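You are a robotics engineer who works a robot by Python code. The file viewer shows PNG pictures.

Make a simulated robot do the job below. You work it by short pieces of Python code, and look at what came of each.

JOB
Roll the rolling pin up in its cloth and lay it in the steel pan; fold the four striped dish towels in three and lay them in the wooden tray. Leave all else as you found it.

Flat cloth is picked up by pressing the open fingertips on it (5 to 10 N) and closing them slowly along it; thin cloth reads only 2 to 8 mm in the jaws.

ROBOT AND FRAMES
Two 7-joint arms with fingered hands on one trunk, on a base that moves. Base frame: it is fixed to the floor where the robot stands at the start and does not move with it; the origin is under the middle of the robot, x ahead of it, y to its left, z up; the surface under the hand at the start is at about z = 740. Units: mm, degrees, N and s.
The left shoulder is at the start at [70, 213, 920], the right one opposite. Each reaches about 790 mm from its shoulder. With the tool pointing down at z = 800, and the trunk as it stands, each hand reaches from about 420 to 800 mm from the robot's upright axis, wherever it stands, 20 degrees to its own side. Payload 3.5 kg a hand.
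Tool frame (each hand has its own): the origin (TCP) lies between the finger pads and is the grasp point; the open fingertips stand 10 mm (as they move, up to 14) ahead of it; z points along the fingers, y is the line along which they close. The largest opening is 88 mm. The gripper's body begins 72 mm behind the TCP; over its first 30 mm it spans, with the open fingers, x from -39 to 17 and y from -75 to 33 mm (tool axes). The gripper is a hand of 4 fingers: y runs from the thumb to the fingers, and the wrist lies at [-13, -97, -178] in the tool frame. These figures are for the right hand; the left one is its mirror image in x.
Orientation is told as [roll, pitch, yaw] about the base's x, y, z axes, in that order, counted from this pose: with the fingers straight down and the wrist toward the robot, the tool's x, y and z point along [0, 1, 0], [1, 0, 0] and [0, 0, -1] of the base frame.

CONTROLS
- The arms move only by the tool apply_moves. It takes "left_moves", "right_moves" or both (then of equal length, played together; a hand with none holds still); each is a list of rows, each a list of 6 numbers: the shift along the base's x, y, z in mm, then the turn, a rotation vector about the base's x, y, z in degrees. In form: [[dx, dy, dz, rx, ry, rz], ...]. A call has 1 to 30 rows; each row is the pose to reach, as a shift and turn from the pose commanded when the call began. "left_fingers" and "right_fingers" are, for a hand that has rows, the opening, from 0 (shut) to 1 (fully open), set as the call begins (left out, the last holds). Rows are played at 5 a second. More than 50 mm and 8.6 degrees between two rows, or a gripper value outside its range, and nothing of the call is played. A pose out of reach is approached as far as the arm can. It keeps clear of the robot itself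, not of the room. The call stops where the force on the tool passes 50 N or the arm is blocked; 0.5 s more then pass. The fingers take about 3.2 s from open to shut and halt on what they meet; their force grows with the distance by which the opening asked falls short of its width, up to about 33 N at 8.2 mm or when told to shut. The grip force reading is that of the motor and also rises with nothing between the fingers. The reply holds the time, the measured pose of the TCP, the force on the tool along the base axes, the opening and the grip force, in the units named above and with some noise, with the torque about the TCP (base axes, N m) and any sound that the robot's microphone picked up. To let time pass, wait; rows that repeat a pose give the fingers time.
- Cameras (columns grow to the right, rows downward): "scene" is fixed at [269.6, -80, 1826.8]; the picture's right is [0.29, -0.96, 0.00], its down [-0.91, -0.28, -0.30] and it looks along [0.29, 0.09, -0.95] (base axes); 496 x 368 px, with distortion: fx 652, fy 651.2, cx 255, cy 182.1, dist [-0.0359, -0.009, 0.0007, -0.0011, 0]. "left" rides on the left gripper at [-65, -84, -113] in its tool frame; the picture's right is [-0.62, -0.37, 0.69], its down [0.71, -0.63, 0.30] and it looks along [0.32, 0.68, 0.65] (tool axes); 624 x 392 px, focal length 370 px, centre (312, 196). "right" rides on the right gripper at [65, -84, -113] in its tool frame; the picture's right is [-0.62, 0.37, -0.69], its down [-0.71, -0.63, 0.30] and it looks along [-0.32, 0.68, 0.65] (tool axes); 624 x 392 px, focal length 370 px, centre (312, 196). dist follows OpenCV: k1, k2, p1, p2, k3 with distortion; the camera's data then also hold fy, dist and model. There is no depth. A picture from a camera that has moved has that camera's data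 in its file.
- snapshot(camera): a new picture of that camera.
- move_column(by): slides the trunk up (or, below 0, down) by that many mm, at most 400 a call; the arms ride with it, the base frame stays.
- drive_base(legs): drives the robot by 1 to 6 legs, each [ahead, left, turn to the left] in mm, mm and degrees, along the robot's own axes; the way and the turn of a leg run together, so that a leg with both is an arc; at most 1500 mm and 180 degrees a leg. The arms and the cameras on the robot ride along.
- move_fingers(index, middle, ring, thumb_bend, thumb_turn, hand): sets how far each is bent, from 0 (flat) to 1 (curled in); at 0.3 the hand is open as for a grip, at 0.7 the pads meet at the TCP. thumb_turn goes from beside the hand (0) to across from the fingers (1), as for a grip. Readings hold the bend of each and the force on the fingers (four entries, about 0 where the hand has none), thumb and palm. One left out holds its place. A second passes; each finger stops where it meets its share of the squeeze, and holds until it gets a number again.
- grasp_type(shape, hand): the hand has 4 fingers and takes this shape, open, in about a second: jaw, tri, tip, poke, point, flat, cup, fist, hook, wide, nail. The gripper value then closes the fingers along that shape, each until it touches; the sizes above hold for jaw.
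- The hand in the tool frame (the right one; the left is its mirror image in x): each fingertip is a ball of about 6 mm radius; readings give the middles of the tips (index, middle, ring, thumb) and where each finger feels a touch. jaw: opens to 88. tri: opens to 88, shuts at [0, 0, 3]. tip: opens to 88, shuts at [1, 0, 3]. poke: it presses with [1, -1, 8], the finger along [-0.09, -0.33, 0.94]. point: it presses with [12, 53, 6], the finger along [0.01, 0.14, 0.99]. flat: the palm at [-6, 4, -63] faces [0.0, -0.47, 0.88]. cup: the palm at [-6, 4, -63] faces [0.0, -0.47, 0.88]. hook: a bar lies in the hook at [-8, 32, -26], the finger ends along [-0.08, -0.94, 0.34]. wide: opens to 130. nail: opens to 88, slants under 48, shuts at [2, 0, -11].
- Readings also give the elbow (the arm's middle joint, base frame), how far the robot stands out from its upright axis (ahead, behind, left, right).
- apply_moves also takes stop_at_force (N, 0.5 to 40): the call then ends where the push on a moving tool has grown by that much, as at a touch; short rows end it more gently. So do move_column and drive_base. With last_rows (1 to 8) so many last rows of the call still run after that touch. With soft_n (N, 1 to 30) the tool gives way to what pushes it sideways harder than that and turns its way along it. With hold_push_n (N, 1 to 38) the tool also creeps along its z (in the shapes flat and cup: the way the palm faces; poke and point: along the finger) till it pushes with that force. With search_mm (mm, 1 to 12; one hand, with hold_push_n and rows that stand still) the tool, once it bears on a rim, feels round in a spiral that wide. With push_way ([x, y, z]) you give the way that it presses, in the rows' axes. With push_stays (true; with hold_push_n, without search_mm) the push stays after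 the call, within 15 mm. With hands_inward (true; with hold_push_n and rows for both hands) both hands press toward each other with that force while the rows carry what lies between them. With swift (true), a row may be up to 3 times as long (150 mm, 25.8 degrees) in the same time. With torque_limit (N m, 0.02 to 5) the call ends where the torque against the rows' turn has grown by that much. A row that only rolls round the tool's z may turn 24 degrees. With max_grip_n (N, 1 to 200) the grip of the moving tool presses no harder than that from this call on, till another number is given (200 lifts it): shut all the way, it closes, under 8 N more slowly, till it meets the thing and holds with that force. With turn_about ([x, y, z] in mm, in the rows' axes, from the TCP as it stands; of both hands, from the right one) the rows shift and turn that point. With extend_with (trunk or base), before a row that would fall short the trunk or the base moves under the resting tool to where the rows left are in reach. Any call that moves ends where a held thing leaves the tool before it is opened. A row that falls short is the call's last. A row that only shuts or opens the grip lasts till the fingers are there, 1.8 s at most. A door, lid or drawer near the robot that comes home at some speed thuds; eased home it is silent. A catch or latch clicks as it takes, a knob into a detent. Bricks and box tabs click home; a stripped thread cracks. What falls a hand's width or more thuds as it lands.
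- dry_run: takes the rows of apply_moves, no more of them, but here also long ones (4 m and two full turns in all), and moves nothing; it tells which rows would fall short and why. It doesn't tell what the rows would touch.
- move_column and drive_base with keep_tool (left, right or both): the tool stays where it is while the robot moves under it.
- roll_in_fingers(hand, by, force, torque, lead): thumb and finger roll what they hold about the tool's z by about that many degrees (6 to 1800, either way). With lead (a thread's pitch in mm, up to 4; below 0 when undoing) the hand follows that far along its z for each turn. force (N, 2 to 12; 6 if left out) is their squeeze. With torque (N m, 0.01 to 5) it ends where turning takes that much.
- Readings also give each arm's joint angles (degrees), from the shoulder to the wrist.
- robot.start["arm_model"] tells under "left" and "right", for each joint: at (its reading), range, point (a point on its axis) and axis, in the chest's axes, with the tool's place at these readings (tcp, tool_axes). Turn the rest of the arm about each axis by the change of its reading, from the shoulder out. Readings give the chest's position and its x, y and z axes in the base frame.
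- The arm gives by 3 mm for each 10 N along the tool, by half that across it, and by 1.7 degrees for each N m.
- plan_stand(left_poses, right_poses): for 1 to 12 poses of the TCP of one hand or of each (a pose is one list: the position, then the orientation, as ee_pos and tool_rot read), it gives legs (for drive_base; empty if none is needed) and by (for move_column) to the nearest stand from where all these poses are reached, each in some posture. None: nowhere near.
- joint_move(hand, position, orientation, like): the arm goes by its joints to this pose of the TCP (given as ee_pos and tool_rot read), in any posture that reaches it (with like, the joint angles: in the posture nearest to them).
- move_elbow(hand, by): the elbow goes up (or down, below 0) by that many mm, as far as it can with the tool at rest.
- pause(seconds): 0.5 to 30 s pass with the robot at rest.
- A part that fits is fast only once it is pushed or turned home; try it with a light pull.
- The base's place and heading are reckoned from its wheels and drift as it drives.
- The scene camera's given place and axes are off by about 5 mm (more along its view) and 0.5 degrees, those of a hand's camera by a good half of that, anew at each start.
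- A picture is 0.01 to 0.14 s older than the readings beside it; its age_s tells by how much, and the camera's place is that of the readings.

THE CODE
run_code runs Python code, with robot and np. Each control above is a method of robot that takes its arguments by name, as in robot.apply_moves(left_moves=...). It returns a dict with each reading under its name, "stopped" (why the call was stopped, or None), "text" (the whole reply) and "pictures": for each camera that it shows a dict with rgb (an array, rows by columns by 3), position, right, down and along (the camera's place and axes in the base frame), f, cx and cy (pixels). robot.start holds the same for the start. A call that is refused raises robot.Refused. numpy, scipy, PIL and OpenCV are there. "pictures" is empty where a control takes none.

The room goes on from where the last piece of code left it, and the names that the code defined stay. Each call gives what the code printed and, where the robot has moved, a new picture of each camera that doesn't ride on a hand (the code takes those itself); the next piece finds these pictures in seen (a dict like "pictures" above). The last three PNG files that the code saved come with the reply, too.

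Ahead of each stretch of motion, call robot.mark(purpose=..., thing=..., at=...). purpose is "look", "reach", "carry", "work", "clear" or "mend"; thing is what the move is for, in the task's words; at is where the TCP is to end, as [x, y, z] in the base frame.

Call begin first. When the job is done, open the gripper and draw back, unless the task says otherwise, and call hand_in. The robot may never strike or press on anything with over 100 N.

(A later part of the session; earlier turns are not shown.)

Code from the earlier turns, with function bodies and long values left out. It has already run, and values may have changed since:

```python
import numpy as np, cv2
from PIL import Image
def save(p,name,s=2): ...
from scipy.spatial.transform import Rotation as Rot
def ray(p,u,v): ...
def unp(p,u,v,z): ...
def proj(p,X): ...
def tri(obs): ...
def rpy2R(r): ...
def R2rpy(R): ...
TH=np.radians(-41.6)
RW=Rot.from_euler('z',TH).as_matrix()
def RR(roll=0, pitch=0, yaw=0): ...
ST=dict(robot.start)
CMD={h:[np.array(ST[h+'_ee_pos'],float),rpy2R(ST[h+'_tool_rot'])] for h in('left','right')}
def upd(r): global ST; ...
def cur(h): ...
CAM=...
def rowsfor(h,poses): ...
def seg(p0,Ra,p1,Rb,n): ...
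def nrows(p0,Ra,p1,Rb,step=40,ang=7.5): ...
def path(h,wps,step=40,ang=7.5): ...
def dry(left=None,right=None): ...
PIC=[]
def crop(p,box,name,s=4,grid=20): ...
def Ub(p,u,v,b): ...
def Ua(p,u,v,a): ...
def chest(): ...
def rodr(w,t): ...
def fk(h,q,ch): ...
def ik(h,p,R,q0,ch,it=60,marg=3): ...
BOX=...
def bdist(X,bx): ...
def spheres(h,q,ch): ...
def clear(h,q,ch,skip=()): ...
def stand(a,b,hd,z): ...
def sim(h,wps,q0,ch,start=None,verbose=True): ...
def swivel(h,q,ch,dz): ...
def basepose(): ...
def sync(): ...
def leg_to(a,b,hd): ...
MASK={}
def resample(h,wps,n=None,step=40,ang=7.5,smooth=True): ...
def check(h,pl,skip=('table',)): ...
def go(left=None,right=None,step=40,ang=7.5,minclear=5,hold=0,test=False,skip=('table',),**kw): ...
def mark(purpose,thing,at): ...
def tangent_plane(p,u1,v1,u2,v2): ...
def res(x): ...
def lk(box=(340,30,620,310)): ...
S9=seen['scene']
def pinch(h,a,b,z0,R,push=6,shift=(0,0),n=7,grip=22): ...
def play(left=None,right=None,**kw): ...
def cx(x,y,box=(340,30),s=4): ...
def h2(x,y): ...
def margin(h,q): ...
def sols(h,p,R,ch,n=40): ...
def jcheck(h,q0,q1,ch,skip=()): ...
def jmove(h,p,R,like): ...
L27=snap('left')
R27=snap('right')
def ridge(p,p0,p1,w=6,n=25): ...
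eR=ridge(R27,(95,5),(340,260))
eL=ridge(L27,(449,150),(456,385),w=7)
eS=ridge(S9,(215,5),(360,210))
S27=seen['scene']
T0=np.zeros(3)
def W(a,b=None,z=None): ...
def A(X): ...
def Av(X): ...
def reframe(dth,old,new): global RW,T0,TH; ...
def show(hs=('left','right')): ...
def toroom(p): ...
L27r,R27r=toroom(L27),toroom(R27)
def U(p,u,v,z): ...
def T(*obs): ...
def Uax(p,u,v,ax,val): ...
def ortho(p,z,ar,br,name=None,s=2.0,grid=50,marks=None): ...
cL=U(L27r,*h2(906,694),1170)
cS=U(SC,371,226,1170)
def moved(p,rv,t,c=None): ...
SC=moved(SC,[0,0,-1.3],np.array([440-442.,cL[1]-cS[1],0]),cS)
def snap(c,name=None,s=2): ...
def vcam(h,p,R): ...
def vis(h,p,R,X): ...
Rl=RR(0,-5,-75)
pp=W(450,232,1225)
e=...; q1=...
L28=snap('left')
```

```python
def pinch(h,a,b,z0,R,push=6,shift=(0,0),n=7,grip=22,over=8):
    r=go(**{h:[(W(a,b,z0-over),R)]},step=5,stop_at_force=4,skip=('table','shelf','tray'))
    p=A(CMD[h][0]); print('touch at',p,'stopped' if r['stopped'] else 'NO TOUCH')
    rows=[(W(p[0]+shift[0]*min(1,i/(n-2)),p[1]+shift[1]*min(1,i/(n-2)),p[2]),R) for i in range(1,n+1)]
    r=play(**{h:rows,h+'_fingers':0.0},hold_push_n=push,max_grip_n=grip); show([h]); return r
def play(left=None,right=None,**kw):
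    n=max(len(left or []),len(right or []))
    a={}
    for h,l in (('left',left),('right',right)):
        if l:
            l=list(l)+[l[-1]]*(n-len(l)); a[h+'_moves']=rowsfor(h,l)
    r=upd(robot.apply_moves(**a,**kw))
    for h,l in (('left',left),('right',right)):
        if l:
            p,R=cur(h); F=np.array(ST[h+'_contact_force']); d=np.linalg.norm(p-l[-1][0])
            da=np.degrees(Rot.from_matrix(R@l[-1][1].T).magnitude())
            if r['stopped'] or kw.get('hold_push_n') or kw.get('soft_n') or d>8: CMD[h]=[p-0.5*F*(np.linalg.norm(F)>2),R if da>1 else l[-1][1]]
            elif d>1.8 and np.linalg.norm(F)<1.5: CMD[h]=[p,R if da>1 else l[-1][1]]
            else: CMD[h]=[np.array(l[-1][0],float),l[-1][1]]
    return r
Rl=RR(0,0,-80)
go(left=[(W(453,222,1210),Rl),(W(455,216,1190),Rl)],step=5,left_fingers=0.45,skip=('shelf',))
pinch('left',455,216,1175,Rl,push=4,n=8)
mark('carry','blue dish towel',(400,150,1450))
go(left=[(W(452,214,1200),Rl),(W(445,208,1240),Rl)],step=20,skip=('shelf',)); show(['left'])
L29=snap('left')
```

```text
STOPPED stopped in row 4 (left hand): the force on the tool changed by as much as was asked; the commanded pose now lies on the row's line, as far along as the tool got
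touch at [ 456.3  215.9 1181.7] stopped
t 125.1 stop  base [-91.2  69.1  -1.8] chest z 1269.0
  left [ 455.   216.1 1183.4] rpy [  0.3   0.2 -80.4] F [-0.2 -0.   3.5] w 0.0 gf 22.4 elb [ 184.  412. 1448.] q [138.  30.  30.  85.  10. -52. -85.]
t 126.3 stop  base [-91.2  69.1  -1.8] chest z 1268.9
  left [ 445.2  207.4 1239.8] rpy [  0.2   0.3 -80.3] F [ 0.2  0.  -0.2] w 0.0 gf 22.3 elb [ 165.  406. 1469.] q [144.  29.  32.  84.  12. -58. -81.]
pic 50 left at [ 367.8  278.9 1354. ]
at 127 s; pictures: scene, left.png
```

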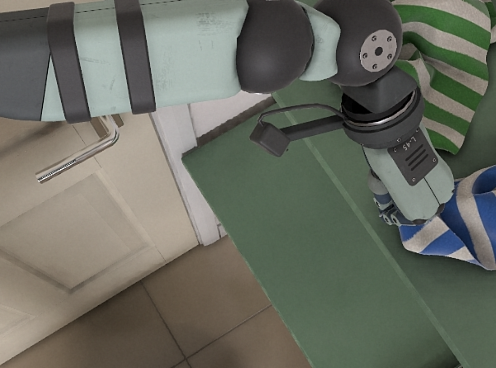

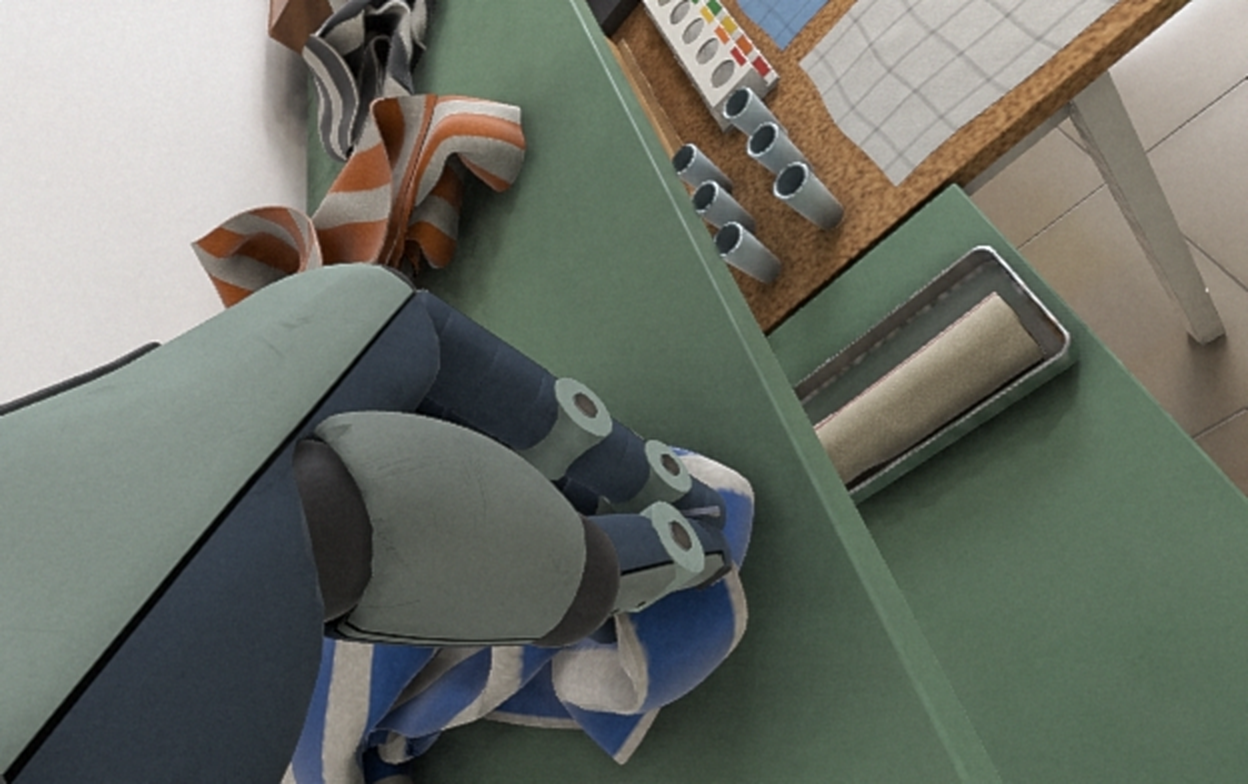

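```python
BOX['shelf']=([440,-1500,1148],[760,560,1174]); BOX['tray']=([468,-830,1170],[715,-480,1232]); BOX['lwall']=([-1500,545,0],[800,900,2500])
G=np.array([(a,b,z) for a in (340,400,460) for b in (100,170,240) for z in (1080,1180,1280,1380,1450)])
out=[]
for pos in [(400,-120,1260),(380,-150,1300),(400,-170,1330),(420,-100,1300),(380,-180,1250)]:
  for roll in (0,20,-20):
    for pitch in (-15,-30,-45):
      for yaw in (45,60,75,90):
        R=RR(roll,pitch,yaw); v=vis('right',W(pos),R,G).mean()
        if v>0.7:
            e,w,q=check('right',resample('right',[(W(pos),R)]))
            out.append((round(v,2),pos,roll,pitch,yaw,round(e),w,q))
for o in sorted(out,key=lambda o:(o[5]>1,-o[0]))[:10]: print(o)
for pos,rp in [((400,170,1450),(0,-30,-40)),((400,170,1450),(0,-45,-40)),((400,170,1450),(-20,-30,-60)),((380,170,1430),(0,-20,-40))]:
    print(pos,rp,check('left',resample('left',[(W(pos),RR(*rp))])),dry(left=resample('left',[(W(pos),RR(*rp))])))
```

```text
(np.float64(1.0), (380, -150, 1300), 20, -45, 75, 0, (129, 'shelf', 'w7'), array([113.,  63.,  68.,  82., -16., -75., -58.]))
(np.float64(1.0), (400, -170, 1330), 20, -45, 75, 0, (144, 'tray', 'fore'), array([110.,  59.,  76.,  71., -11., -82., -57.]))
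(np.float64(0.98), (400, -120, 1260), 0, -45, 90, 0, (94, 'shelf', 'palm'), array([114.,  59.,  61.,  85., -18., -69., -76.]))
(np.float64(0.98), (400, -170, 1330), 0, -45, 90, 0, (156, 'tray', 'w6'), array([116.,  60.,  71.,  74., -11., -80., -71.]))
(np.float64(0.98), (380, -180, 1250), 0, -45, 90, 0, (91, 'shelf', 'palm'), array([114.,  66.,  60.,  83., -16., -77., -78.]))
(np.float64(0.96), (400, -120, 1260), 20, -45, 75, 0, (86, 'shelf', 'w7'), array([108.,  58.,  66.,  81., -19., -70., -61.]))
(np.float64(0.96), (380, -150, 1300), 0, -45, 90, 0, (138, 'shelf', 'palm'), array([119.,  64.,  62.,  85., -14., -73., -73.]))
(np.float64(0.96), (380, -150, 1300), -20, -45, 90, 0, (147, 'shelf', 'palm'), array([138.,  74.,  47., 102.,  -5., -52., -91.]))
(np.float64(0.96), (400, -170, 1330), 0, -30, 90, 0, (169, 'shelf', 'palm'), array([133.,  52.,  56.,  72.,  15., -83., -92.]))
(np.float64(0.96), (420, -100, 1300), 0, -45, 90, 0, (130, 'shelf', 'fore'), array([114.,  54.,  67.,  79., -16., -69., -71.]))
(400, 170, 1450) (0, -30, -40) (np.float64(0.05611063211604396), (21, 'lwall', 'upper'), array([167.,  45.,  54., 103.,  32., -23., -43.])) every row is in reach
(400, 170, 1450) (0, -45, -40) (np.float64(0.02247718687255426), (-15, 'lwall', 'upper'), array([167.,  54.,  52., 115.,  22.,  -5., -44.])) every row is in reach
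(400, 170, 1450) (-20, -30, -60) (np.float64(0.008969966183858511), (18, 'lwall', 'upper'), array([145.,  47.,  62.,  81.,  12., -58., -45.])) every row is in reach
(380, 170, 1430) (0, -20, -40) (np.float64(0.01786199243869155), (35, 'lwall', 'upper'), array([167.,  41.,  56., 101.,  40., -30., -44.])) every row is in reach
at 127 s; pictures: scene
```

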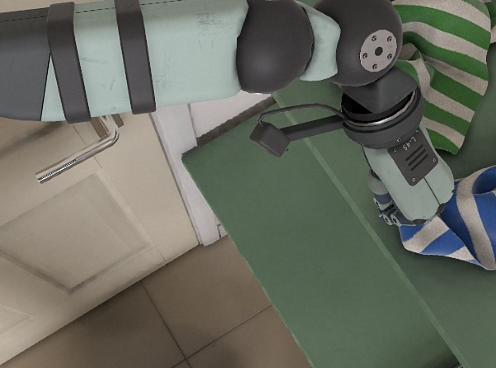

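```python
mark('carry','blue dish towel',(440,130,1470))
wl=[(W(445,180,1350),RR(-5,-12,-70)),(W(440,130,1470),RR(-10,-28,-60))]
wr=[(W(395,-130,1290),RR(0,-32,78))]
if go(left=wl,right=wr,test=True,ang=8.3): go(left=wl,right=wr,ang=8.3)
show(); L30=snap('left'); R30=snap('right'); S30=snap('scene',False)
```

```text
check left 11 rows (np.float64(0.001490889926340776), (67, 'lwall', 'upper'), array([146.,  34.,  60.,  71.,  14., -54., -49.]))
check right 11 rows (np.float64(0.024688465910210892), (144, 'shelf', 'palm'), array([136.,  61.,  53.,  94.,  11., -57., -84.]))
t 129.9 stop  base [-91.2  69.1  -1.8] chest z 1268.9
  left [ 441.4  130.1 1468.9] rpy [ -9.8 -27.8 -60.3] F [ 0.2  0.  -0.3] w 0.0 gf 21.8 elb [ 144.  420. 1477.] q [147.  34.  58.  72.  12. -54. -48.]
  right [ 395.4 -130.2 1290.6] rpy [  0.  -32.2  77.9] F [0.3 0.1 0.2] w 61.5 gf 0.1 elb [  91. -400. 1363.] q [132.  63.  61.  94.  19. -56. -88.]
pic 51 left at [ 337.6  222.3 1538.8]
pic 52 right at [ 303.2 -245.  1342.1]
pic 53 scene at [ 251.1  147.3 1826.8]
at 131 s; pictures: scene, left.png, right.png
```

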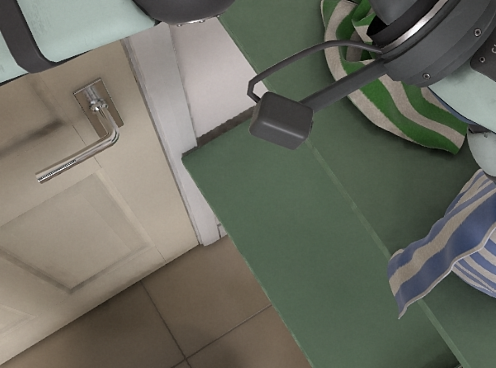

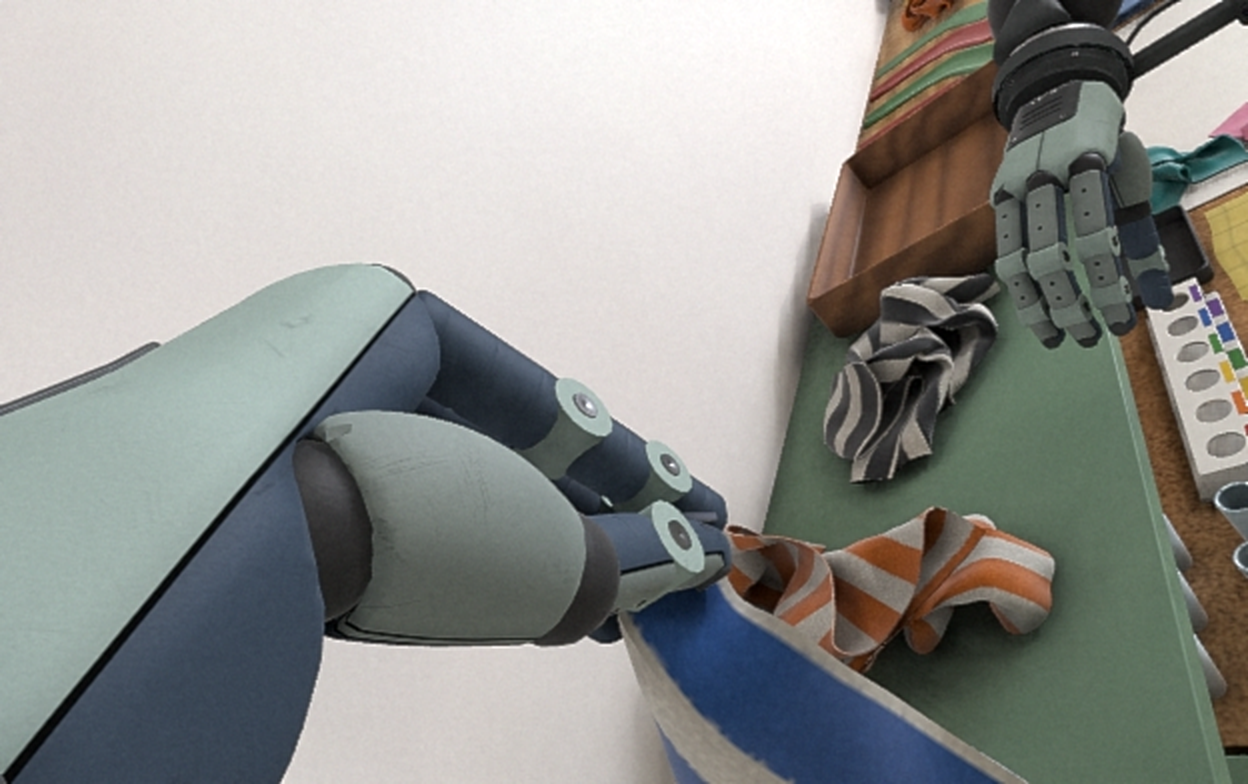

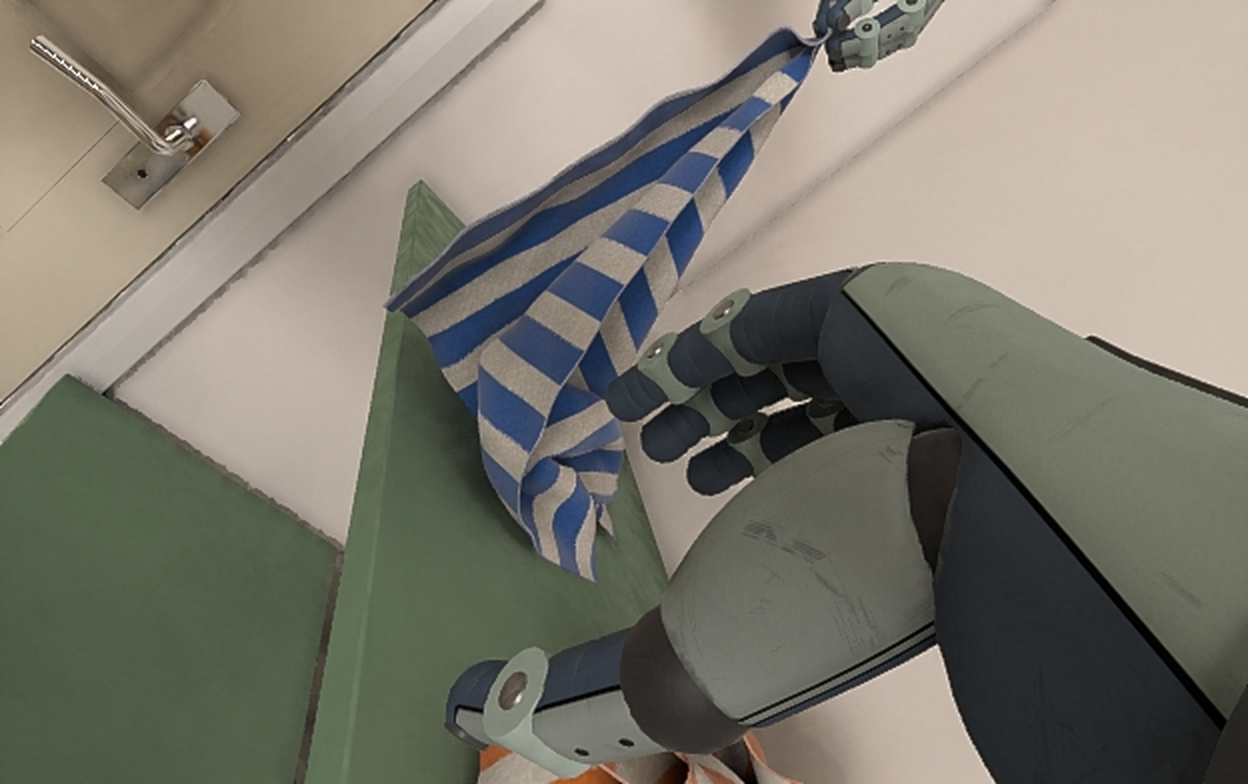

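```python
c1,e=T((R30,*h2(386,308)),(S30,400.5,318)); print(c1,e,np.linalg.norm(c1-A(cur('left')[0])))
print('other corner on shelf',U(R30,*h2(596,582),1176),U(R30,*h2(615,540),1176))
print('pinch seen',proj(R30,A(cur('left')[0]))*2)
crop(R30,(180,0,440,300),'a.png',4,20); crop(S30,(370,150,496,340),'b.png',5,10)
for n,(u,v) in dict(BL=(808,300),BR=(845,160),FRlip=(993,62),BLb=(836,337),inBR=(868,188)).items(): print(n,U(L30,*h2(u,v),1232),U(L30,*h2(u,v),1174))
```

```text
[ 401.9  127.  1196.9] [array([1. , 0.6]), array([-1.2,  0.5])] 274.85101531035707
other corner on shelf [ 594.3   74.9 1176. ] [ 633.2  142.  1176. ]
pinch seen [[852.2  19.8]]
BL [ 678.7 -463.7 1232. ] [ 743.2 -593.4 1174. ]
BR [ 673.9 -820.3 1232. ] [  737.5 -1017.4  1174. ]
FRlip [ 461.5 -804.  1232. ] [ 485. -998. 1174.]
BLb [ 629.5 -358.6 1232. ] [ 684.7 -468.5 1174. ]
inBR [ 622.7 -664.9 1232. ] [ 676.6 -832.7 1174. ]
at 131 s; pictures: a.png, b.png
```

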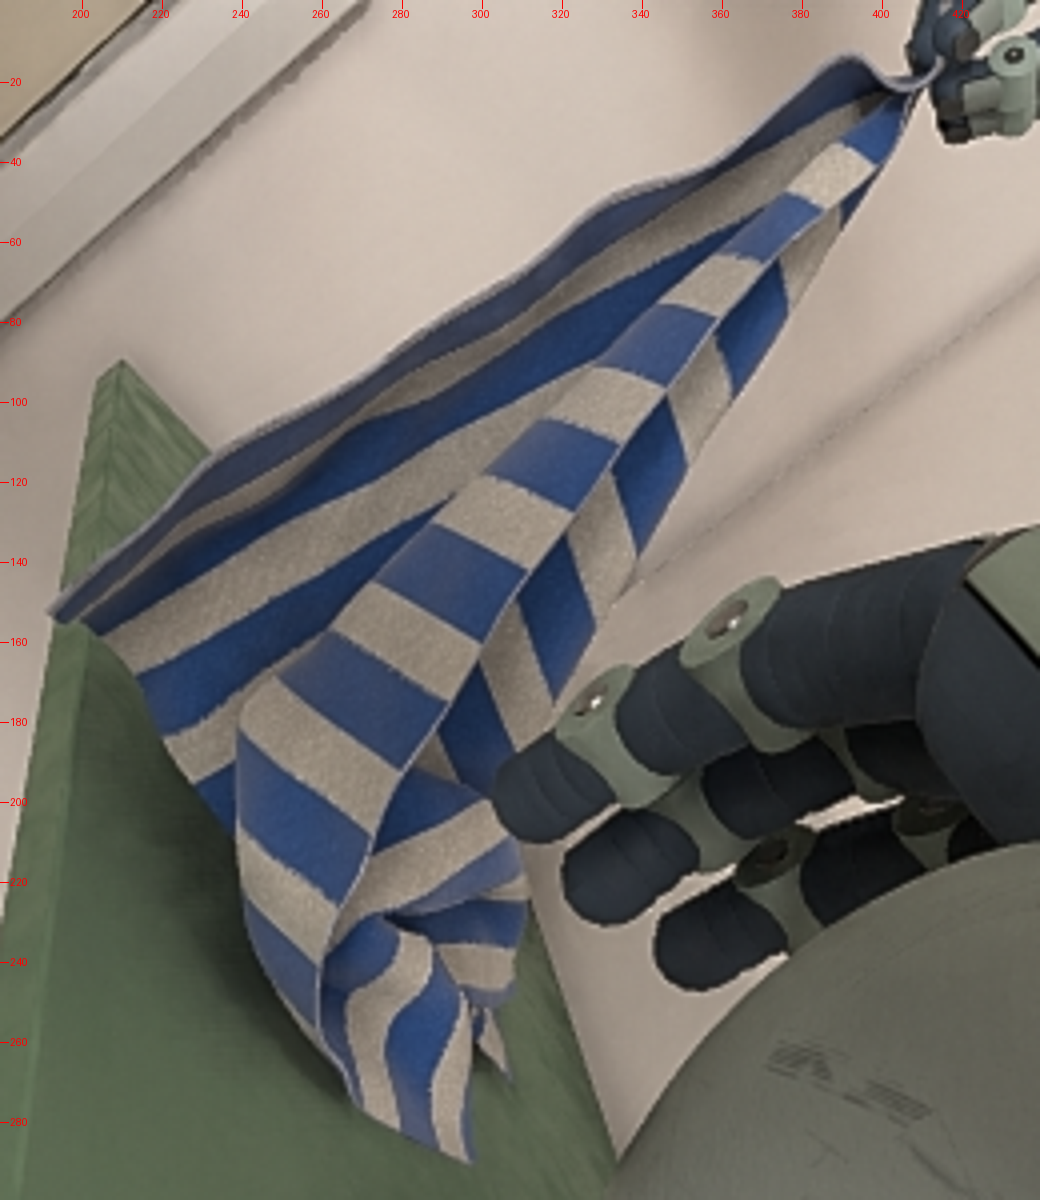

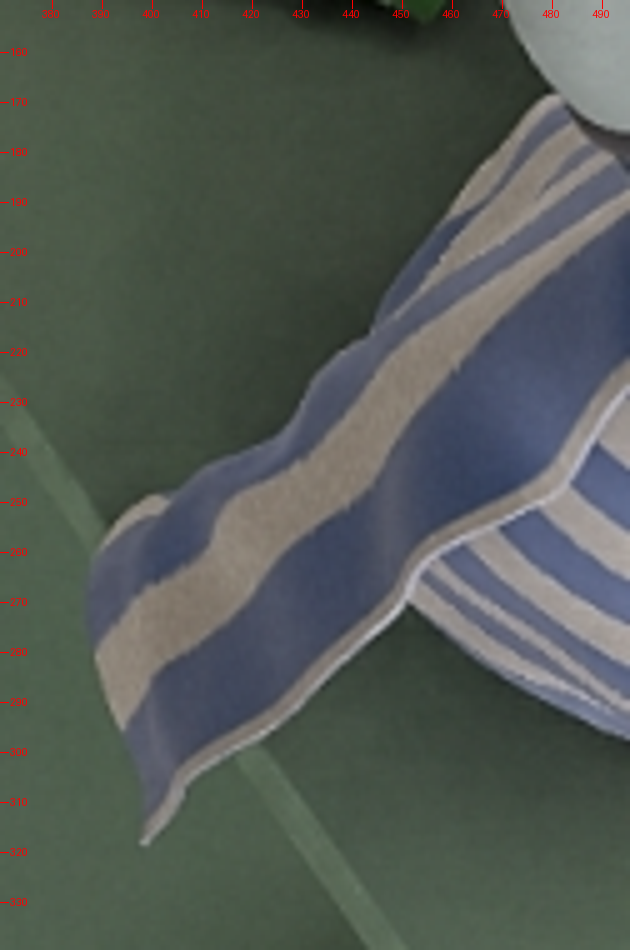

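```python
ra=lambda x,y:cx(x,y,(180,0),4); sb=lambda x,y:cx(x,y,(370,150),5)
pts=[]
for nm,r_,s_ in [('corner',(50,612),(145,845)),('b1w1',(88,627),(125,730)),('w1b2',(103,637),(95,655)),('b2w2',(128,657),(100,548))]:
    X,e=T((R30,*ra(*r_)),(S30,*sb(*s_))); print(nm,X,e); pts.append(X)
def curve_tri(p1,uv,p2,poly):
    """point uv in p1 lies on the polyline poly in p2"""
    d=ray(p1,*uv); d/=np.linalg.norm(d); t=np.arange(60,1100,.5); X=p1['position']+t[:,None]*d; q=proj(p2,X)
    poly=np.array(poly,float); P_=np.concatenate([np.linspace(a,b,60) for a,b in zip(poly,poly[1:])])
    D=np.nan_to_num(np.linalg.norm(q[:,None]-P_[None],axis=2),nan=1e9).min(1); i=D.argmin(); return X[i],round(D[i],1)
edgeR=[ra(50,612),ra(130,540),ra(210,457),ra(330,395),ra(450,310),ra(600,203),ra(720,160)]
for s_ in [(190,775),(270,718),(390,620),(425,555)]: print(curve_tri(S30,sb(*s_),R30,edgeR))
for rp in [(55,0,0),(60,-10,0),(60,0,-15),(50,-10,10)]:
    R=RR(*rp); wp=[(W(395,40,1260),R),(W(405,140,1212),R)]
    print(rp,check('right',resample('right',wp,None,40,8.3)),dry(right=resample('right',wp,None,40,8.3)))
```

```text
corner [ 400.3  127.5 1197.1] [array([0.7, 0.4]), array([-0.8,  0.4])]
b1w1 [ 413.2  146.9 1193.5] [array([-1. , -0.7]), array([ 1.2, -0.5])]
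w1b2 [ 420.3  161.6 1188.4] [array([-2.5, -1.7]), array([ 3.1, -1.3])]
b2w2 [ 435.2  178.6 1182.6] [array([-2.2, -1.5]), array([ 2.9, -1.2])]
(array([ 399.1,  134.8, 1262.5]), np.float64(0.2))
(array([ 406.3,  135.9, 1297.7]), np.float64(0.0))
(array([ 412.2,  139. , 1357.3]), np.float64(0.0))
(array([ 415.8,  143.9, 1375.4]), np.float64(0.1))
(55, 0, 0) (np.float64(0.018314912250599148), (61, 'shelf', 'palm'), array([117.,  30.,  73., 116.,  27.,  19.,  13.])) every row is in reach
(60, -10, 0) (np.float64(0.02577179550487319), (56, 'shelf', 'palm'), array([110.,  33.,  72., 120.,  14.,  31.,  -2.])) every row is in reach
(60, 0, -15) (np.float64(0.04338705649070323), (69, 'shelf', 'palm'), array([120.,  23.,  72., 121.,  37.,  38.,  37.])) every row is in reach
(50, -10, 10) (np.float64(0.014241646779795496), (59, 'shelf', 'palm'), array([115.,  32.,  73., 114.,  20.,  17.,  -7.])) every row is in reach
at 131 s; pictures: scene
```

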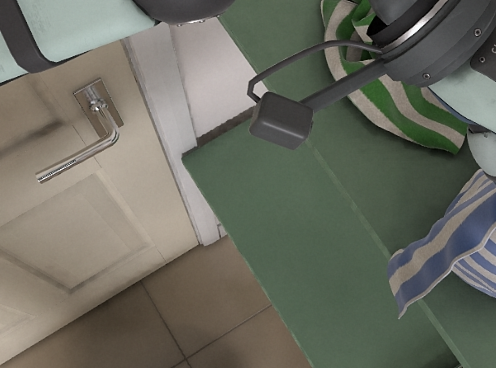

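```python
Rr=RR(60,0,-22); Rrr=RW.T@Rr; tz=Rrr[:,2]; print(Rrr*100)
tg=np.array([407,139,1211.]); pre=tg-55*tz
wp=[(W(385,20,1265),RR(40,-12,25)),(W(pre),Rr)]
mark('reach','blue dish towel',tg)
if go(right=wp,test=True,ang=8.3): go(right=wp,ang=8.3,right_fingers=0.42)
show(['right']); R31=snap('right'); S31=snap('scene',False); print(ST['right_fingertips'])
print(proj(R31,[pts[0],tg])*2)
```

```text
[[ 18.7  92.7  32.4]
 [ 46.4 -37.5  80.3]
 [ 86.6  -0.  -50. ]]
check right 13 rows (np.float64(0.1857701922641835), (105, 'shelf', 'palm'), array([129.,  27.,  73., 130.,  51.,  37.,  53.]))
t 134.7 stop  base [-91.2  69.1  -1.8] chest z 1268.7
  right [ 389.3   95.1 1239.9] rpy [ 60.1  -0.1 -22.3] F [0.7 0.6 0.6] w 37.4 gf 0.0 elb [ 186. -259. 1441.] q [130.  26.  72. 130.  51.  37.  55.]
pic 54 right at [ 285.9   65.4 1352.5]
pic 55 scene at [ 251.1  147.3 1826.8]
[[4.8, 24.5, 2.9], [-9.1, 24.2, 1.9], [-22.3, 25.2, 0.8], [-0.1, -25.4, 3.2]]
[[501.8 620.2]
 [446.2 571.4]]
at 135 s; pictures: scene, right.png
```

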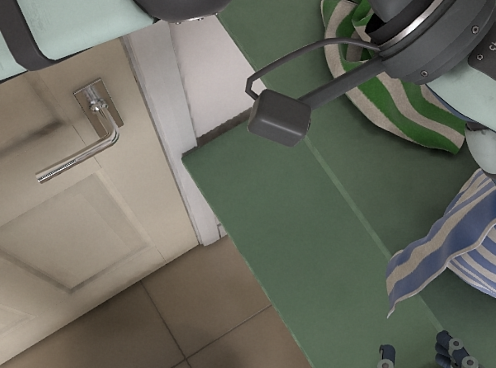

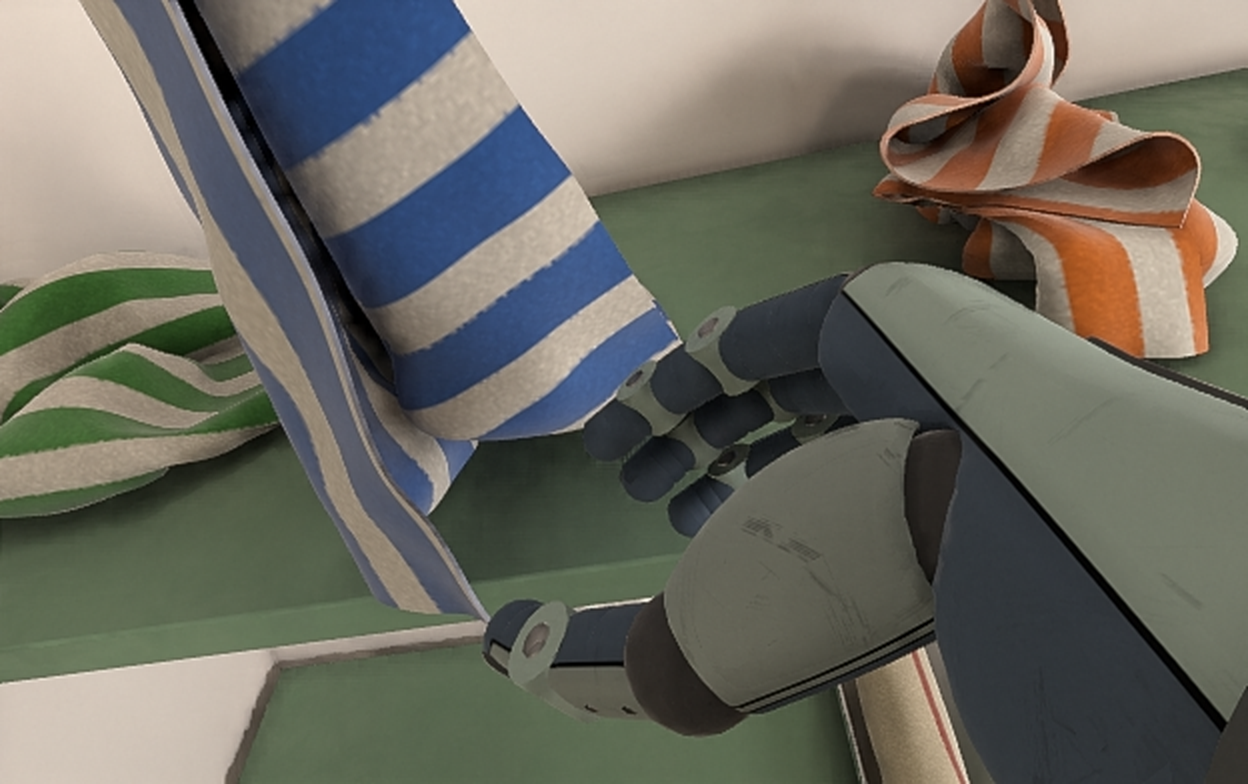

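```python
def tips(h):
    p,R=cur(h); return A(p+np.array(ST[h+'_fingertips'])@R.T)
print(proj(S31,tips('right')))
crop(S31,(365,280,485,368),'a.png',8,10)
print(T((R31,*h2(491,626)),(S31,388,318)))
```

```text
[[446.  341.1]
 [444.4 350.8]
 [444.3 359.7]
 [390.6 354.8]]
(array([ 394.4,  131.1, 1200.4]), [array([-4.7,  4.6]), array([3.2, 0.8])])
at 135 s; pictures: a.png
```

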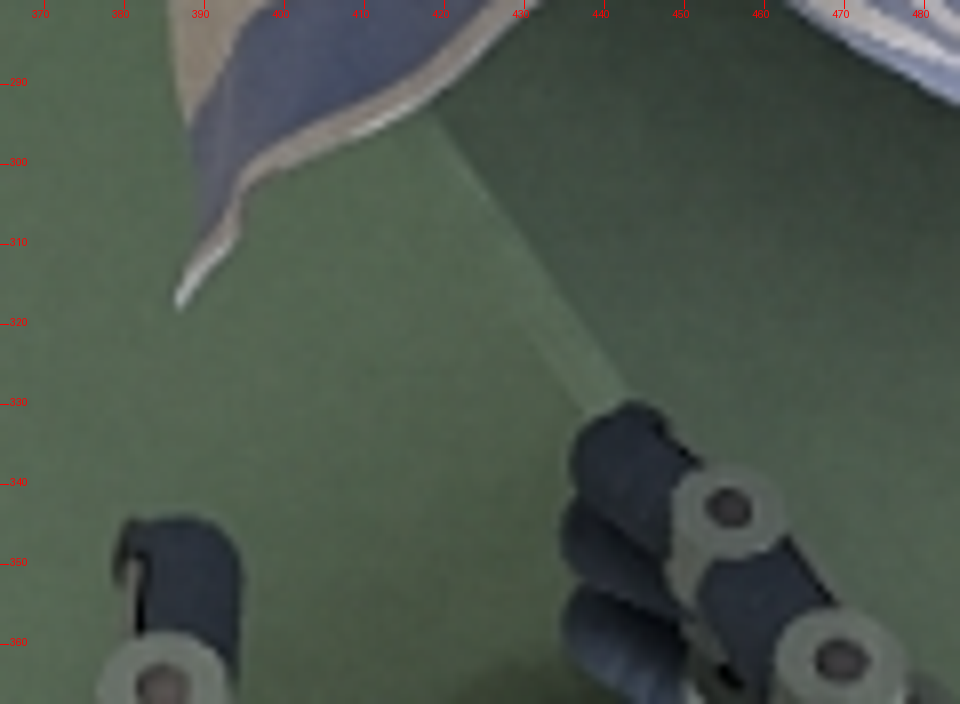

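```python
SC['cx']-=3.2; SC['cy']-=3.2; S31=dict(SC,rgb=S31['rgb'])
S32=snap('scene',False); R32=snap('right',False)
c,e=T((R31,*h2(491,626)),(S31,387,318)); d,e2=T((R31,*h2(440,613)),(S31,388.3,296)); print(c,e,d,e2)
I=Image.new('RGB',(1400,700)); I.paste(Image.fromarray(S32['rgb']).crop((360,280,430,350)).resize((700,700),Image.BICUBIC),(0,0)); I.paste(Image.fromarray(R32['rgb']).crop((180,250,280,350)).resize((700,700),Image.BICUBIC),(700,0)); I.save('a.png')
```

```text
pic 56 scene at [ 251.1  147.3 1826.8]
pic 57 right at [ 285.9   65.7 1352.5]
[ 392.6  128.6 1204.2] [array([-2.7,  2.7]), array([1.9, 0.5])] [ 406.6  146.1 1195.5] [array([ 0.3, -0.3]), array([-0.3, -0. ])]
at 135 s; pictures: a.png
```

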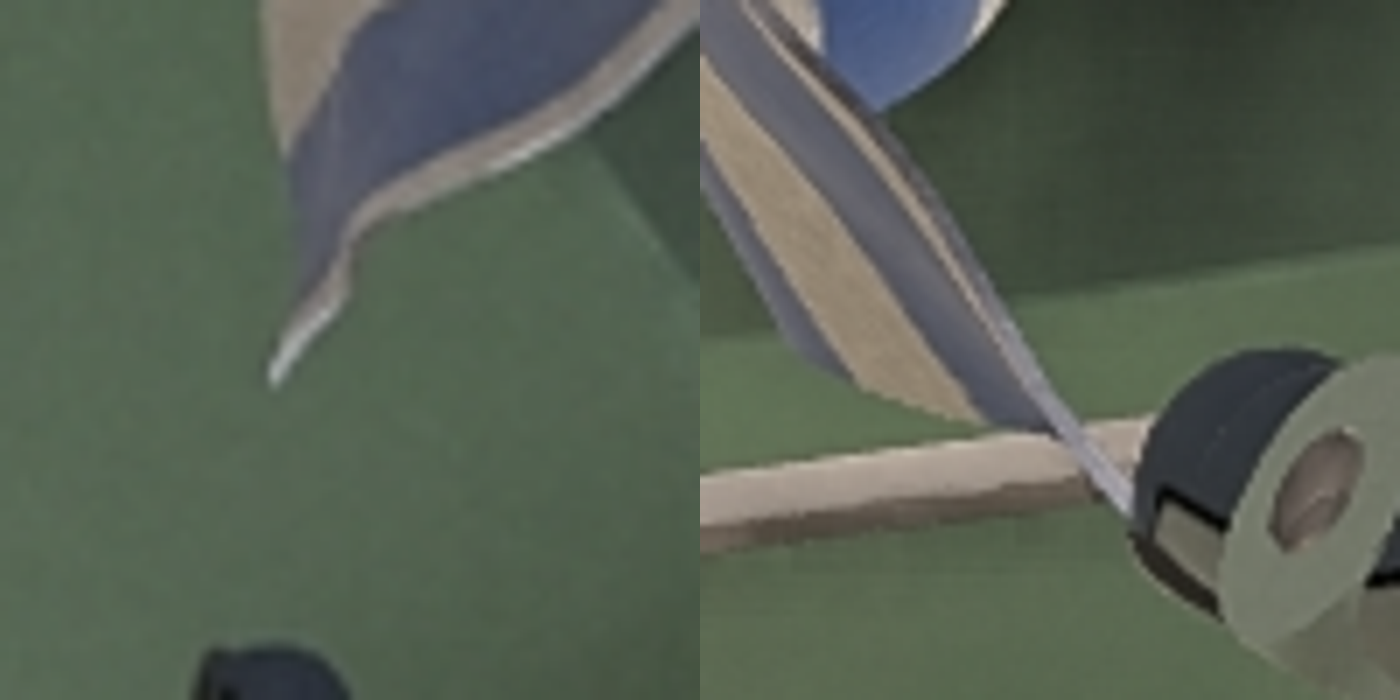

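```python
tg=np.array([401,140,1212.])
go(right=[(W(tg-30*tz),Rr),(W(tg),Rr)],step=14,skip=('shelf',))
R33=snap('right','a.png')
play(right=[tuple(CMD['right'])],right_fingers=0.0,max_grip_n=22); show(['right'])
R34=snap('right')
```

```text
pic 58 right at [ 297.2  111.3 1326.3]
t 138.7 stop  base [-91.2  69.1  -1.8] chest z 1269.6
  right [ 400.6  140.9 1213.2] rpy [ 60.1  -0.1 -22.2] F [0.6 0.6 0.3] w 0.0 gf 8.1 elb [ 214. -207. 1430.] q [125.  16.  72. 123.  51.  41.  57.]
pic 59 right at [ 297.4  111.5 1326.3]
at 139 s; pictures: scene, a.png, right.png
```

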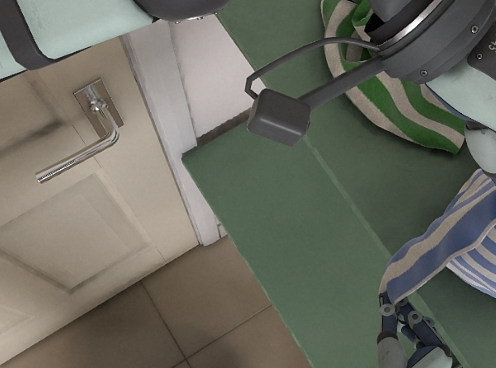

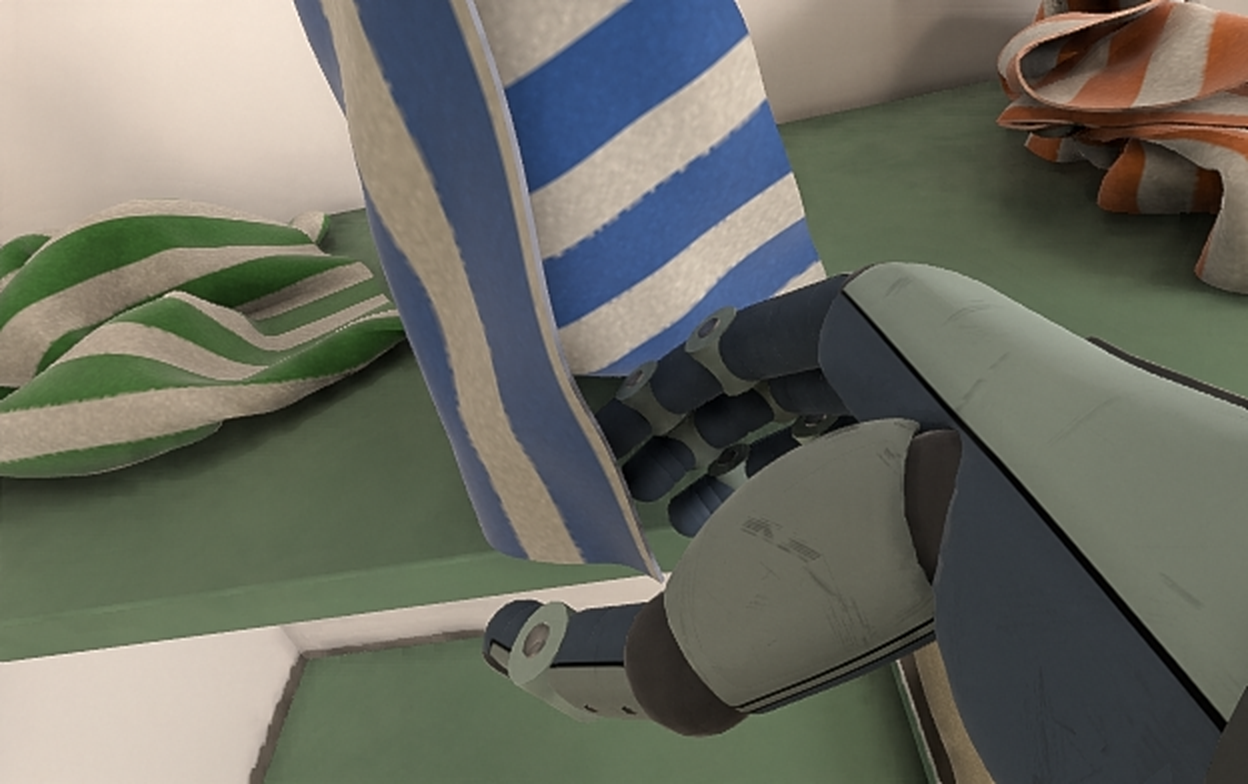

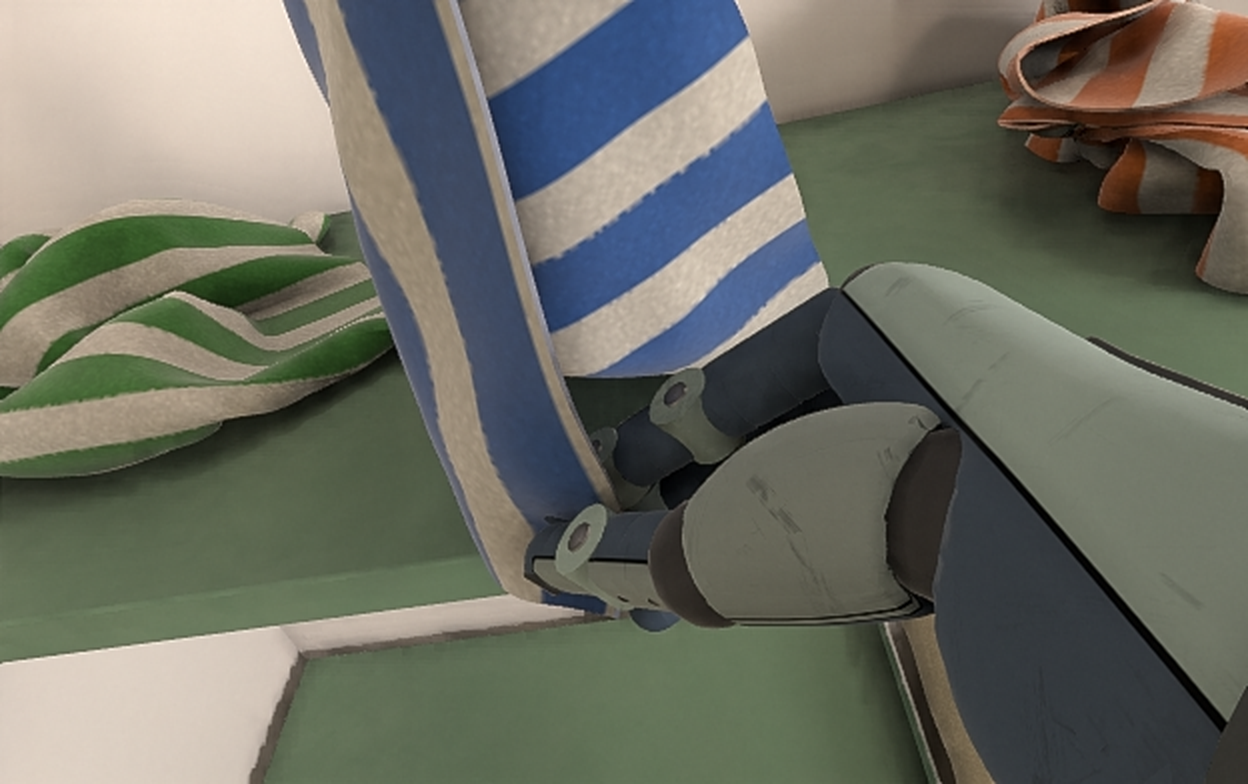

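```python
def both(wl,wr,maxd,n=None,test=False,step=35,ang=7,**kw):
    n=n or max(len(resample('left',wl,None,step,ang)),len(resample('right',wr,None,step,ang)))
    # waypoints are reached together
    def sync_path(h,w):
        P_=[tuple(CMD[h])]+[(np.array(q,float),Q) for q,Q in w]; return P_
    PL,PR=sync_path('left',wl),sync_path('right',wr); c=[0]
    for i in range(len(PL)-1):
        c.append(c[-1]+max(max(np.linalg.norm(P_[i+1][0]-P_[i][0])/step,np.degrees(Rot.from_matrix(P_[i+1][1]@P_[i][1].T).magnitude())/ang) for P_ in(PL,PR))+1e-3)
    c=np.array(c); n=int(np.ceil(c[-1])); out={'left':[],'right':[]}
    for s in np.arange(1,n+1)/n*c[-1]:
        i=min(np.searchsorted(c,s-1e-9)-1,len(PL)-2); t=(s-c[i])/(c[i+1]-c[i])
        for h,P_ in(('left',PL),('right',PR)):
            (p0,Ra),(p1,Rb)=P_[i],P_[i+1]; out[h].append((p0+(p1-p0)*t,Rot.from_rotvec(Rot.from_matrix(Rb@Ra.T).as_rotvec()*t).as_matrix()@Ra))
    d=[np.linalg.norm(a[0]-b[0]) for a,b in zip(out['left'],out['right'])]
    cl,cr=check('left',out['left'],kw.get('skip',())),check('right',out['right'],kw.get('skip',())); kw.pop('skip',None)
    dr=dry(left=out['left'][:30],right=out['right'][:30])
    ok=max(d)<=maxd and 'every row' in dr and min(cl[1][0],cr[1][0])>3
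    if test or not ok: print(n,'rows, dist',round(min(d)),round(max(d)),cl,cr,dr)
    if test: return ok
    if not ok: raise RuntimeError('not played')
    for i in range(0,n,30):
        r=play(left=out['left'][i:i+30],right=out['right'][i:i+30],**kw)
        if r['stopped']: print('STOPPED',r['stopped']); break
    return r
mark('work','blue dish towel',(385,-58,1460))
wl=[(W(425,180,1480),RR(-8,-30,-40)),(W(390,197,1470),RR(-10,-35,-15))]
wr=[(W(400,20,1310),RR(40,-15,-5)),(W(390,-58,1470),RR(10,-35,15))]
if both(wl,wr,261,test=True): both(wl,wr,261)
show(); L35=snap('left'); R35=snap('right'); S35=snap('scene',False)
```

```text
10 rows, dist 224 255 (np.float64(0.004837184479765739), (9, 'lwall', 'upper'), array([167.,  48.,  66., 110.,  52.,  -7., -27.])) (np.float64(0.02687244183758302), (94, 'shelf', 'palm'), array([159.,  46.,  75., 108.,  53.,  -6., -29.])) every row is in reach
t 141.9 stop  base [-91.2  69.1  -1.8] chest z 1268.6
  left [ 390.4  195.1 1470.1] rpy [ -9.6 -35.  -15.2] F [-0.1 -8.7  0.7] w 0.0 gf 21.8 elb [  72.  482. 1468.] q [160.  49.  76. 109.  59.  -5. -29.]
  right [ 389.1  -55.8 1471.3] rpy [  9.9 -35.3  15.3] F [ 0.9  9.  -1.5] w 0.0 gf 22.1 elb [  63. -342. 1471.] q [156.  46.  79. 107.  56.  -5. -30.]
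pic 60 left at [ 245.4  187.6 1522.2]
pic 61 right at [ 241.9  -49.6 1523.5]
pic 62 scene at [ 251.1  147.3 1826.8]
at 144 s; pictures: scene, left.png, right.png
```

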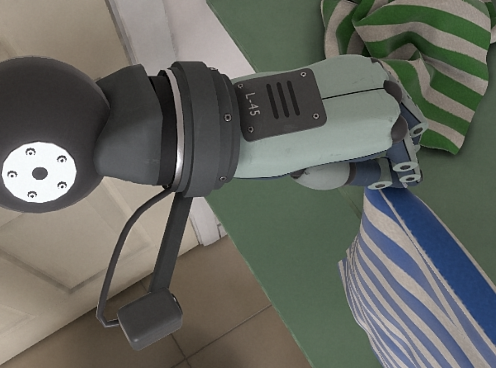

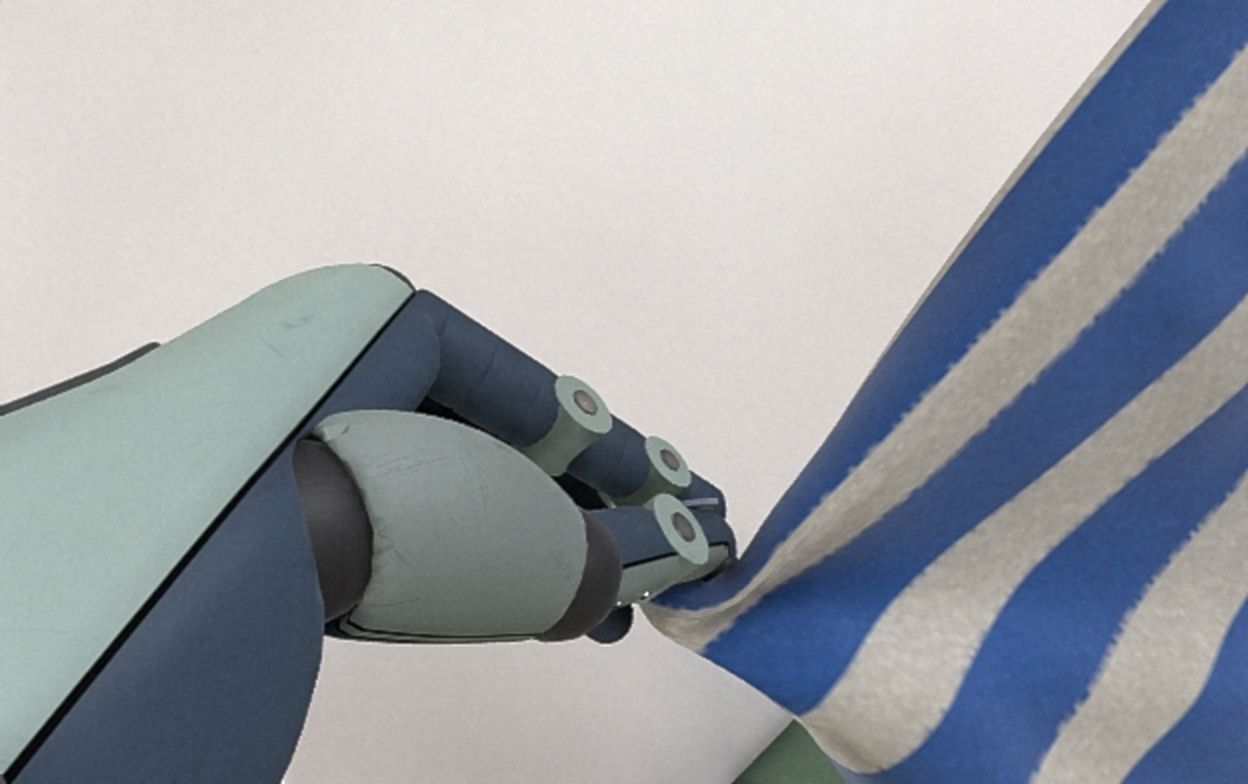

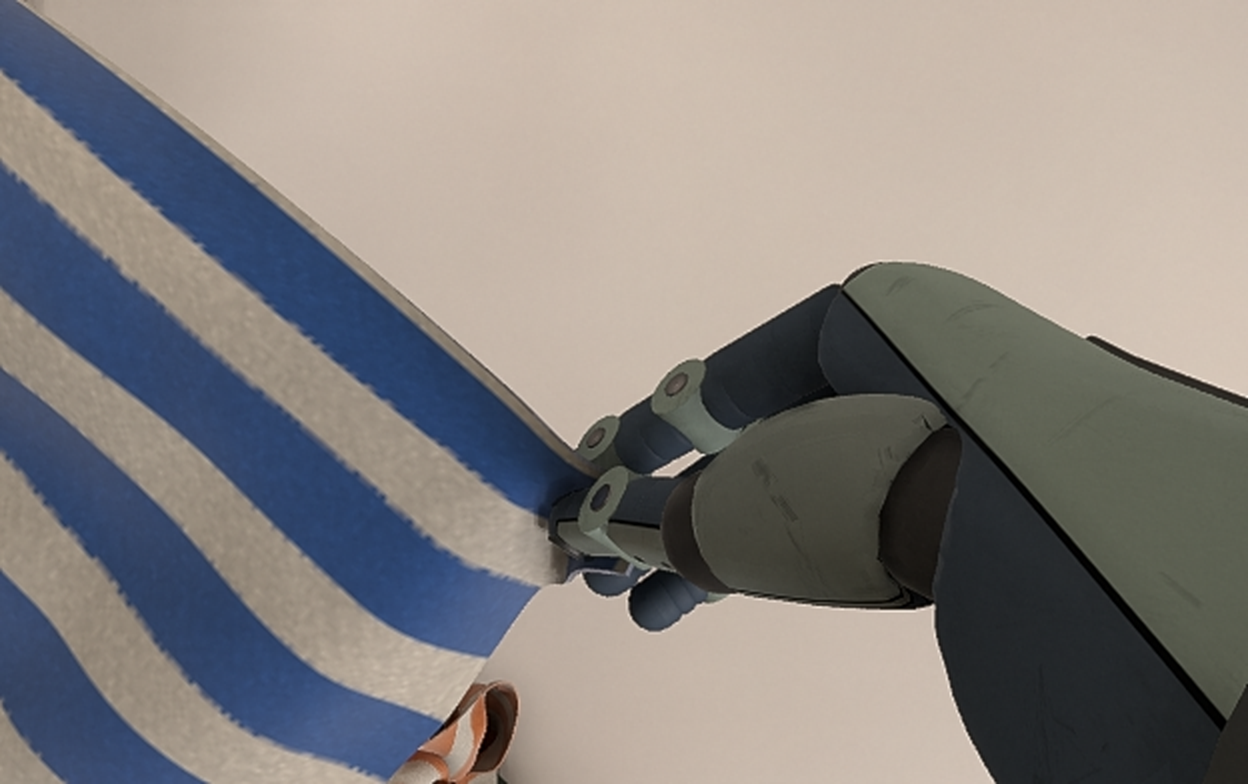

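```python
pl_,pr_=A(cur('left')[0]),A(cur('right')[0])
CMD['left']=[W(390,197,1470),RR(-10,-35,-15)]; CMD['right']=[W(390,-58,1470),RR(10,-35,15)]
play(left=[(W(390,191,1470),RR(-10,-35,-15))],right=[(W(390,-52,1470),RR(10,-35,15))]); show()
S36=snap('scene',False); crop(S36,(320,160,496,368),'a.png',5,10); R36=snap('right'); L36=snap('left',False)
for z in (1060,1080,1100,1120): print(z,U(S36,338,261,z))
```

```text
t 147.0 stop  base [-91.2  69.1  -1.8] chest z 1268.9
  left [ 391.1  192.2 1468.5] rpy [ -9.4 -34.8 -15.1] F [ 0.2 -2.   0. ] w 0.0 gf 22.0 elb [  76.  481. 1469.] q [159.  49.  78. 109.  60.  -4. -29.]
  right [ 389.7  -52.1 1471.2] rpy [  9.9 -35.2  15. ] F [ 0.4  2.7 -0.5] w 0.0 gf 22.6 elb [  63. -340. 1473.] q [156.  46.  79. 107.  56.  -4. -29.]
pic 63 scene at [ 251.1  147.3 1826.8]
pic 64 right at [ 242.9  -45.7 1523. ]
pic 65 left at [ 245.6  183.7 1521.7]
1060 [ 414.4  211.7 1060. ]
1080 [ 410.1  210.  1080. ]
1100 [ 405.9  208.3 1100. ]
1120 [ 401.6  206.7 1120. ]
at 148 s; pictures: scene, a.png, right.png
```

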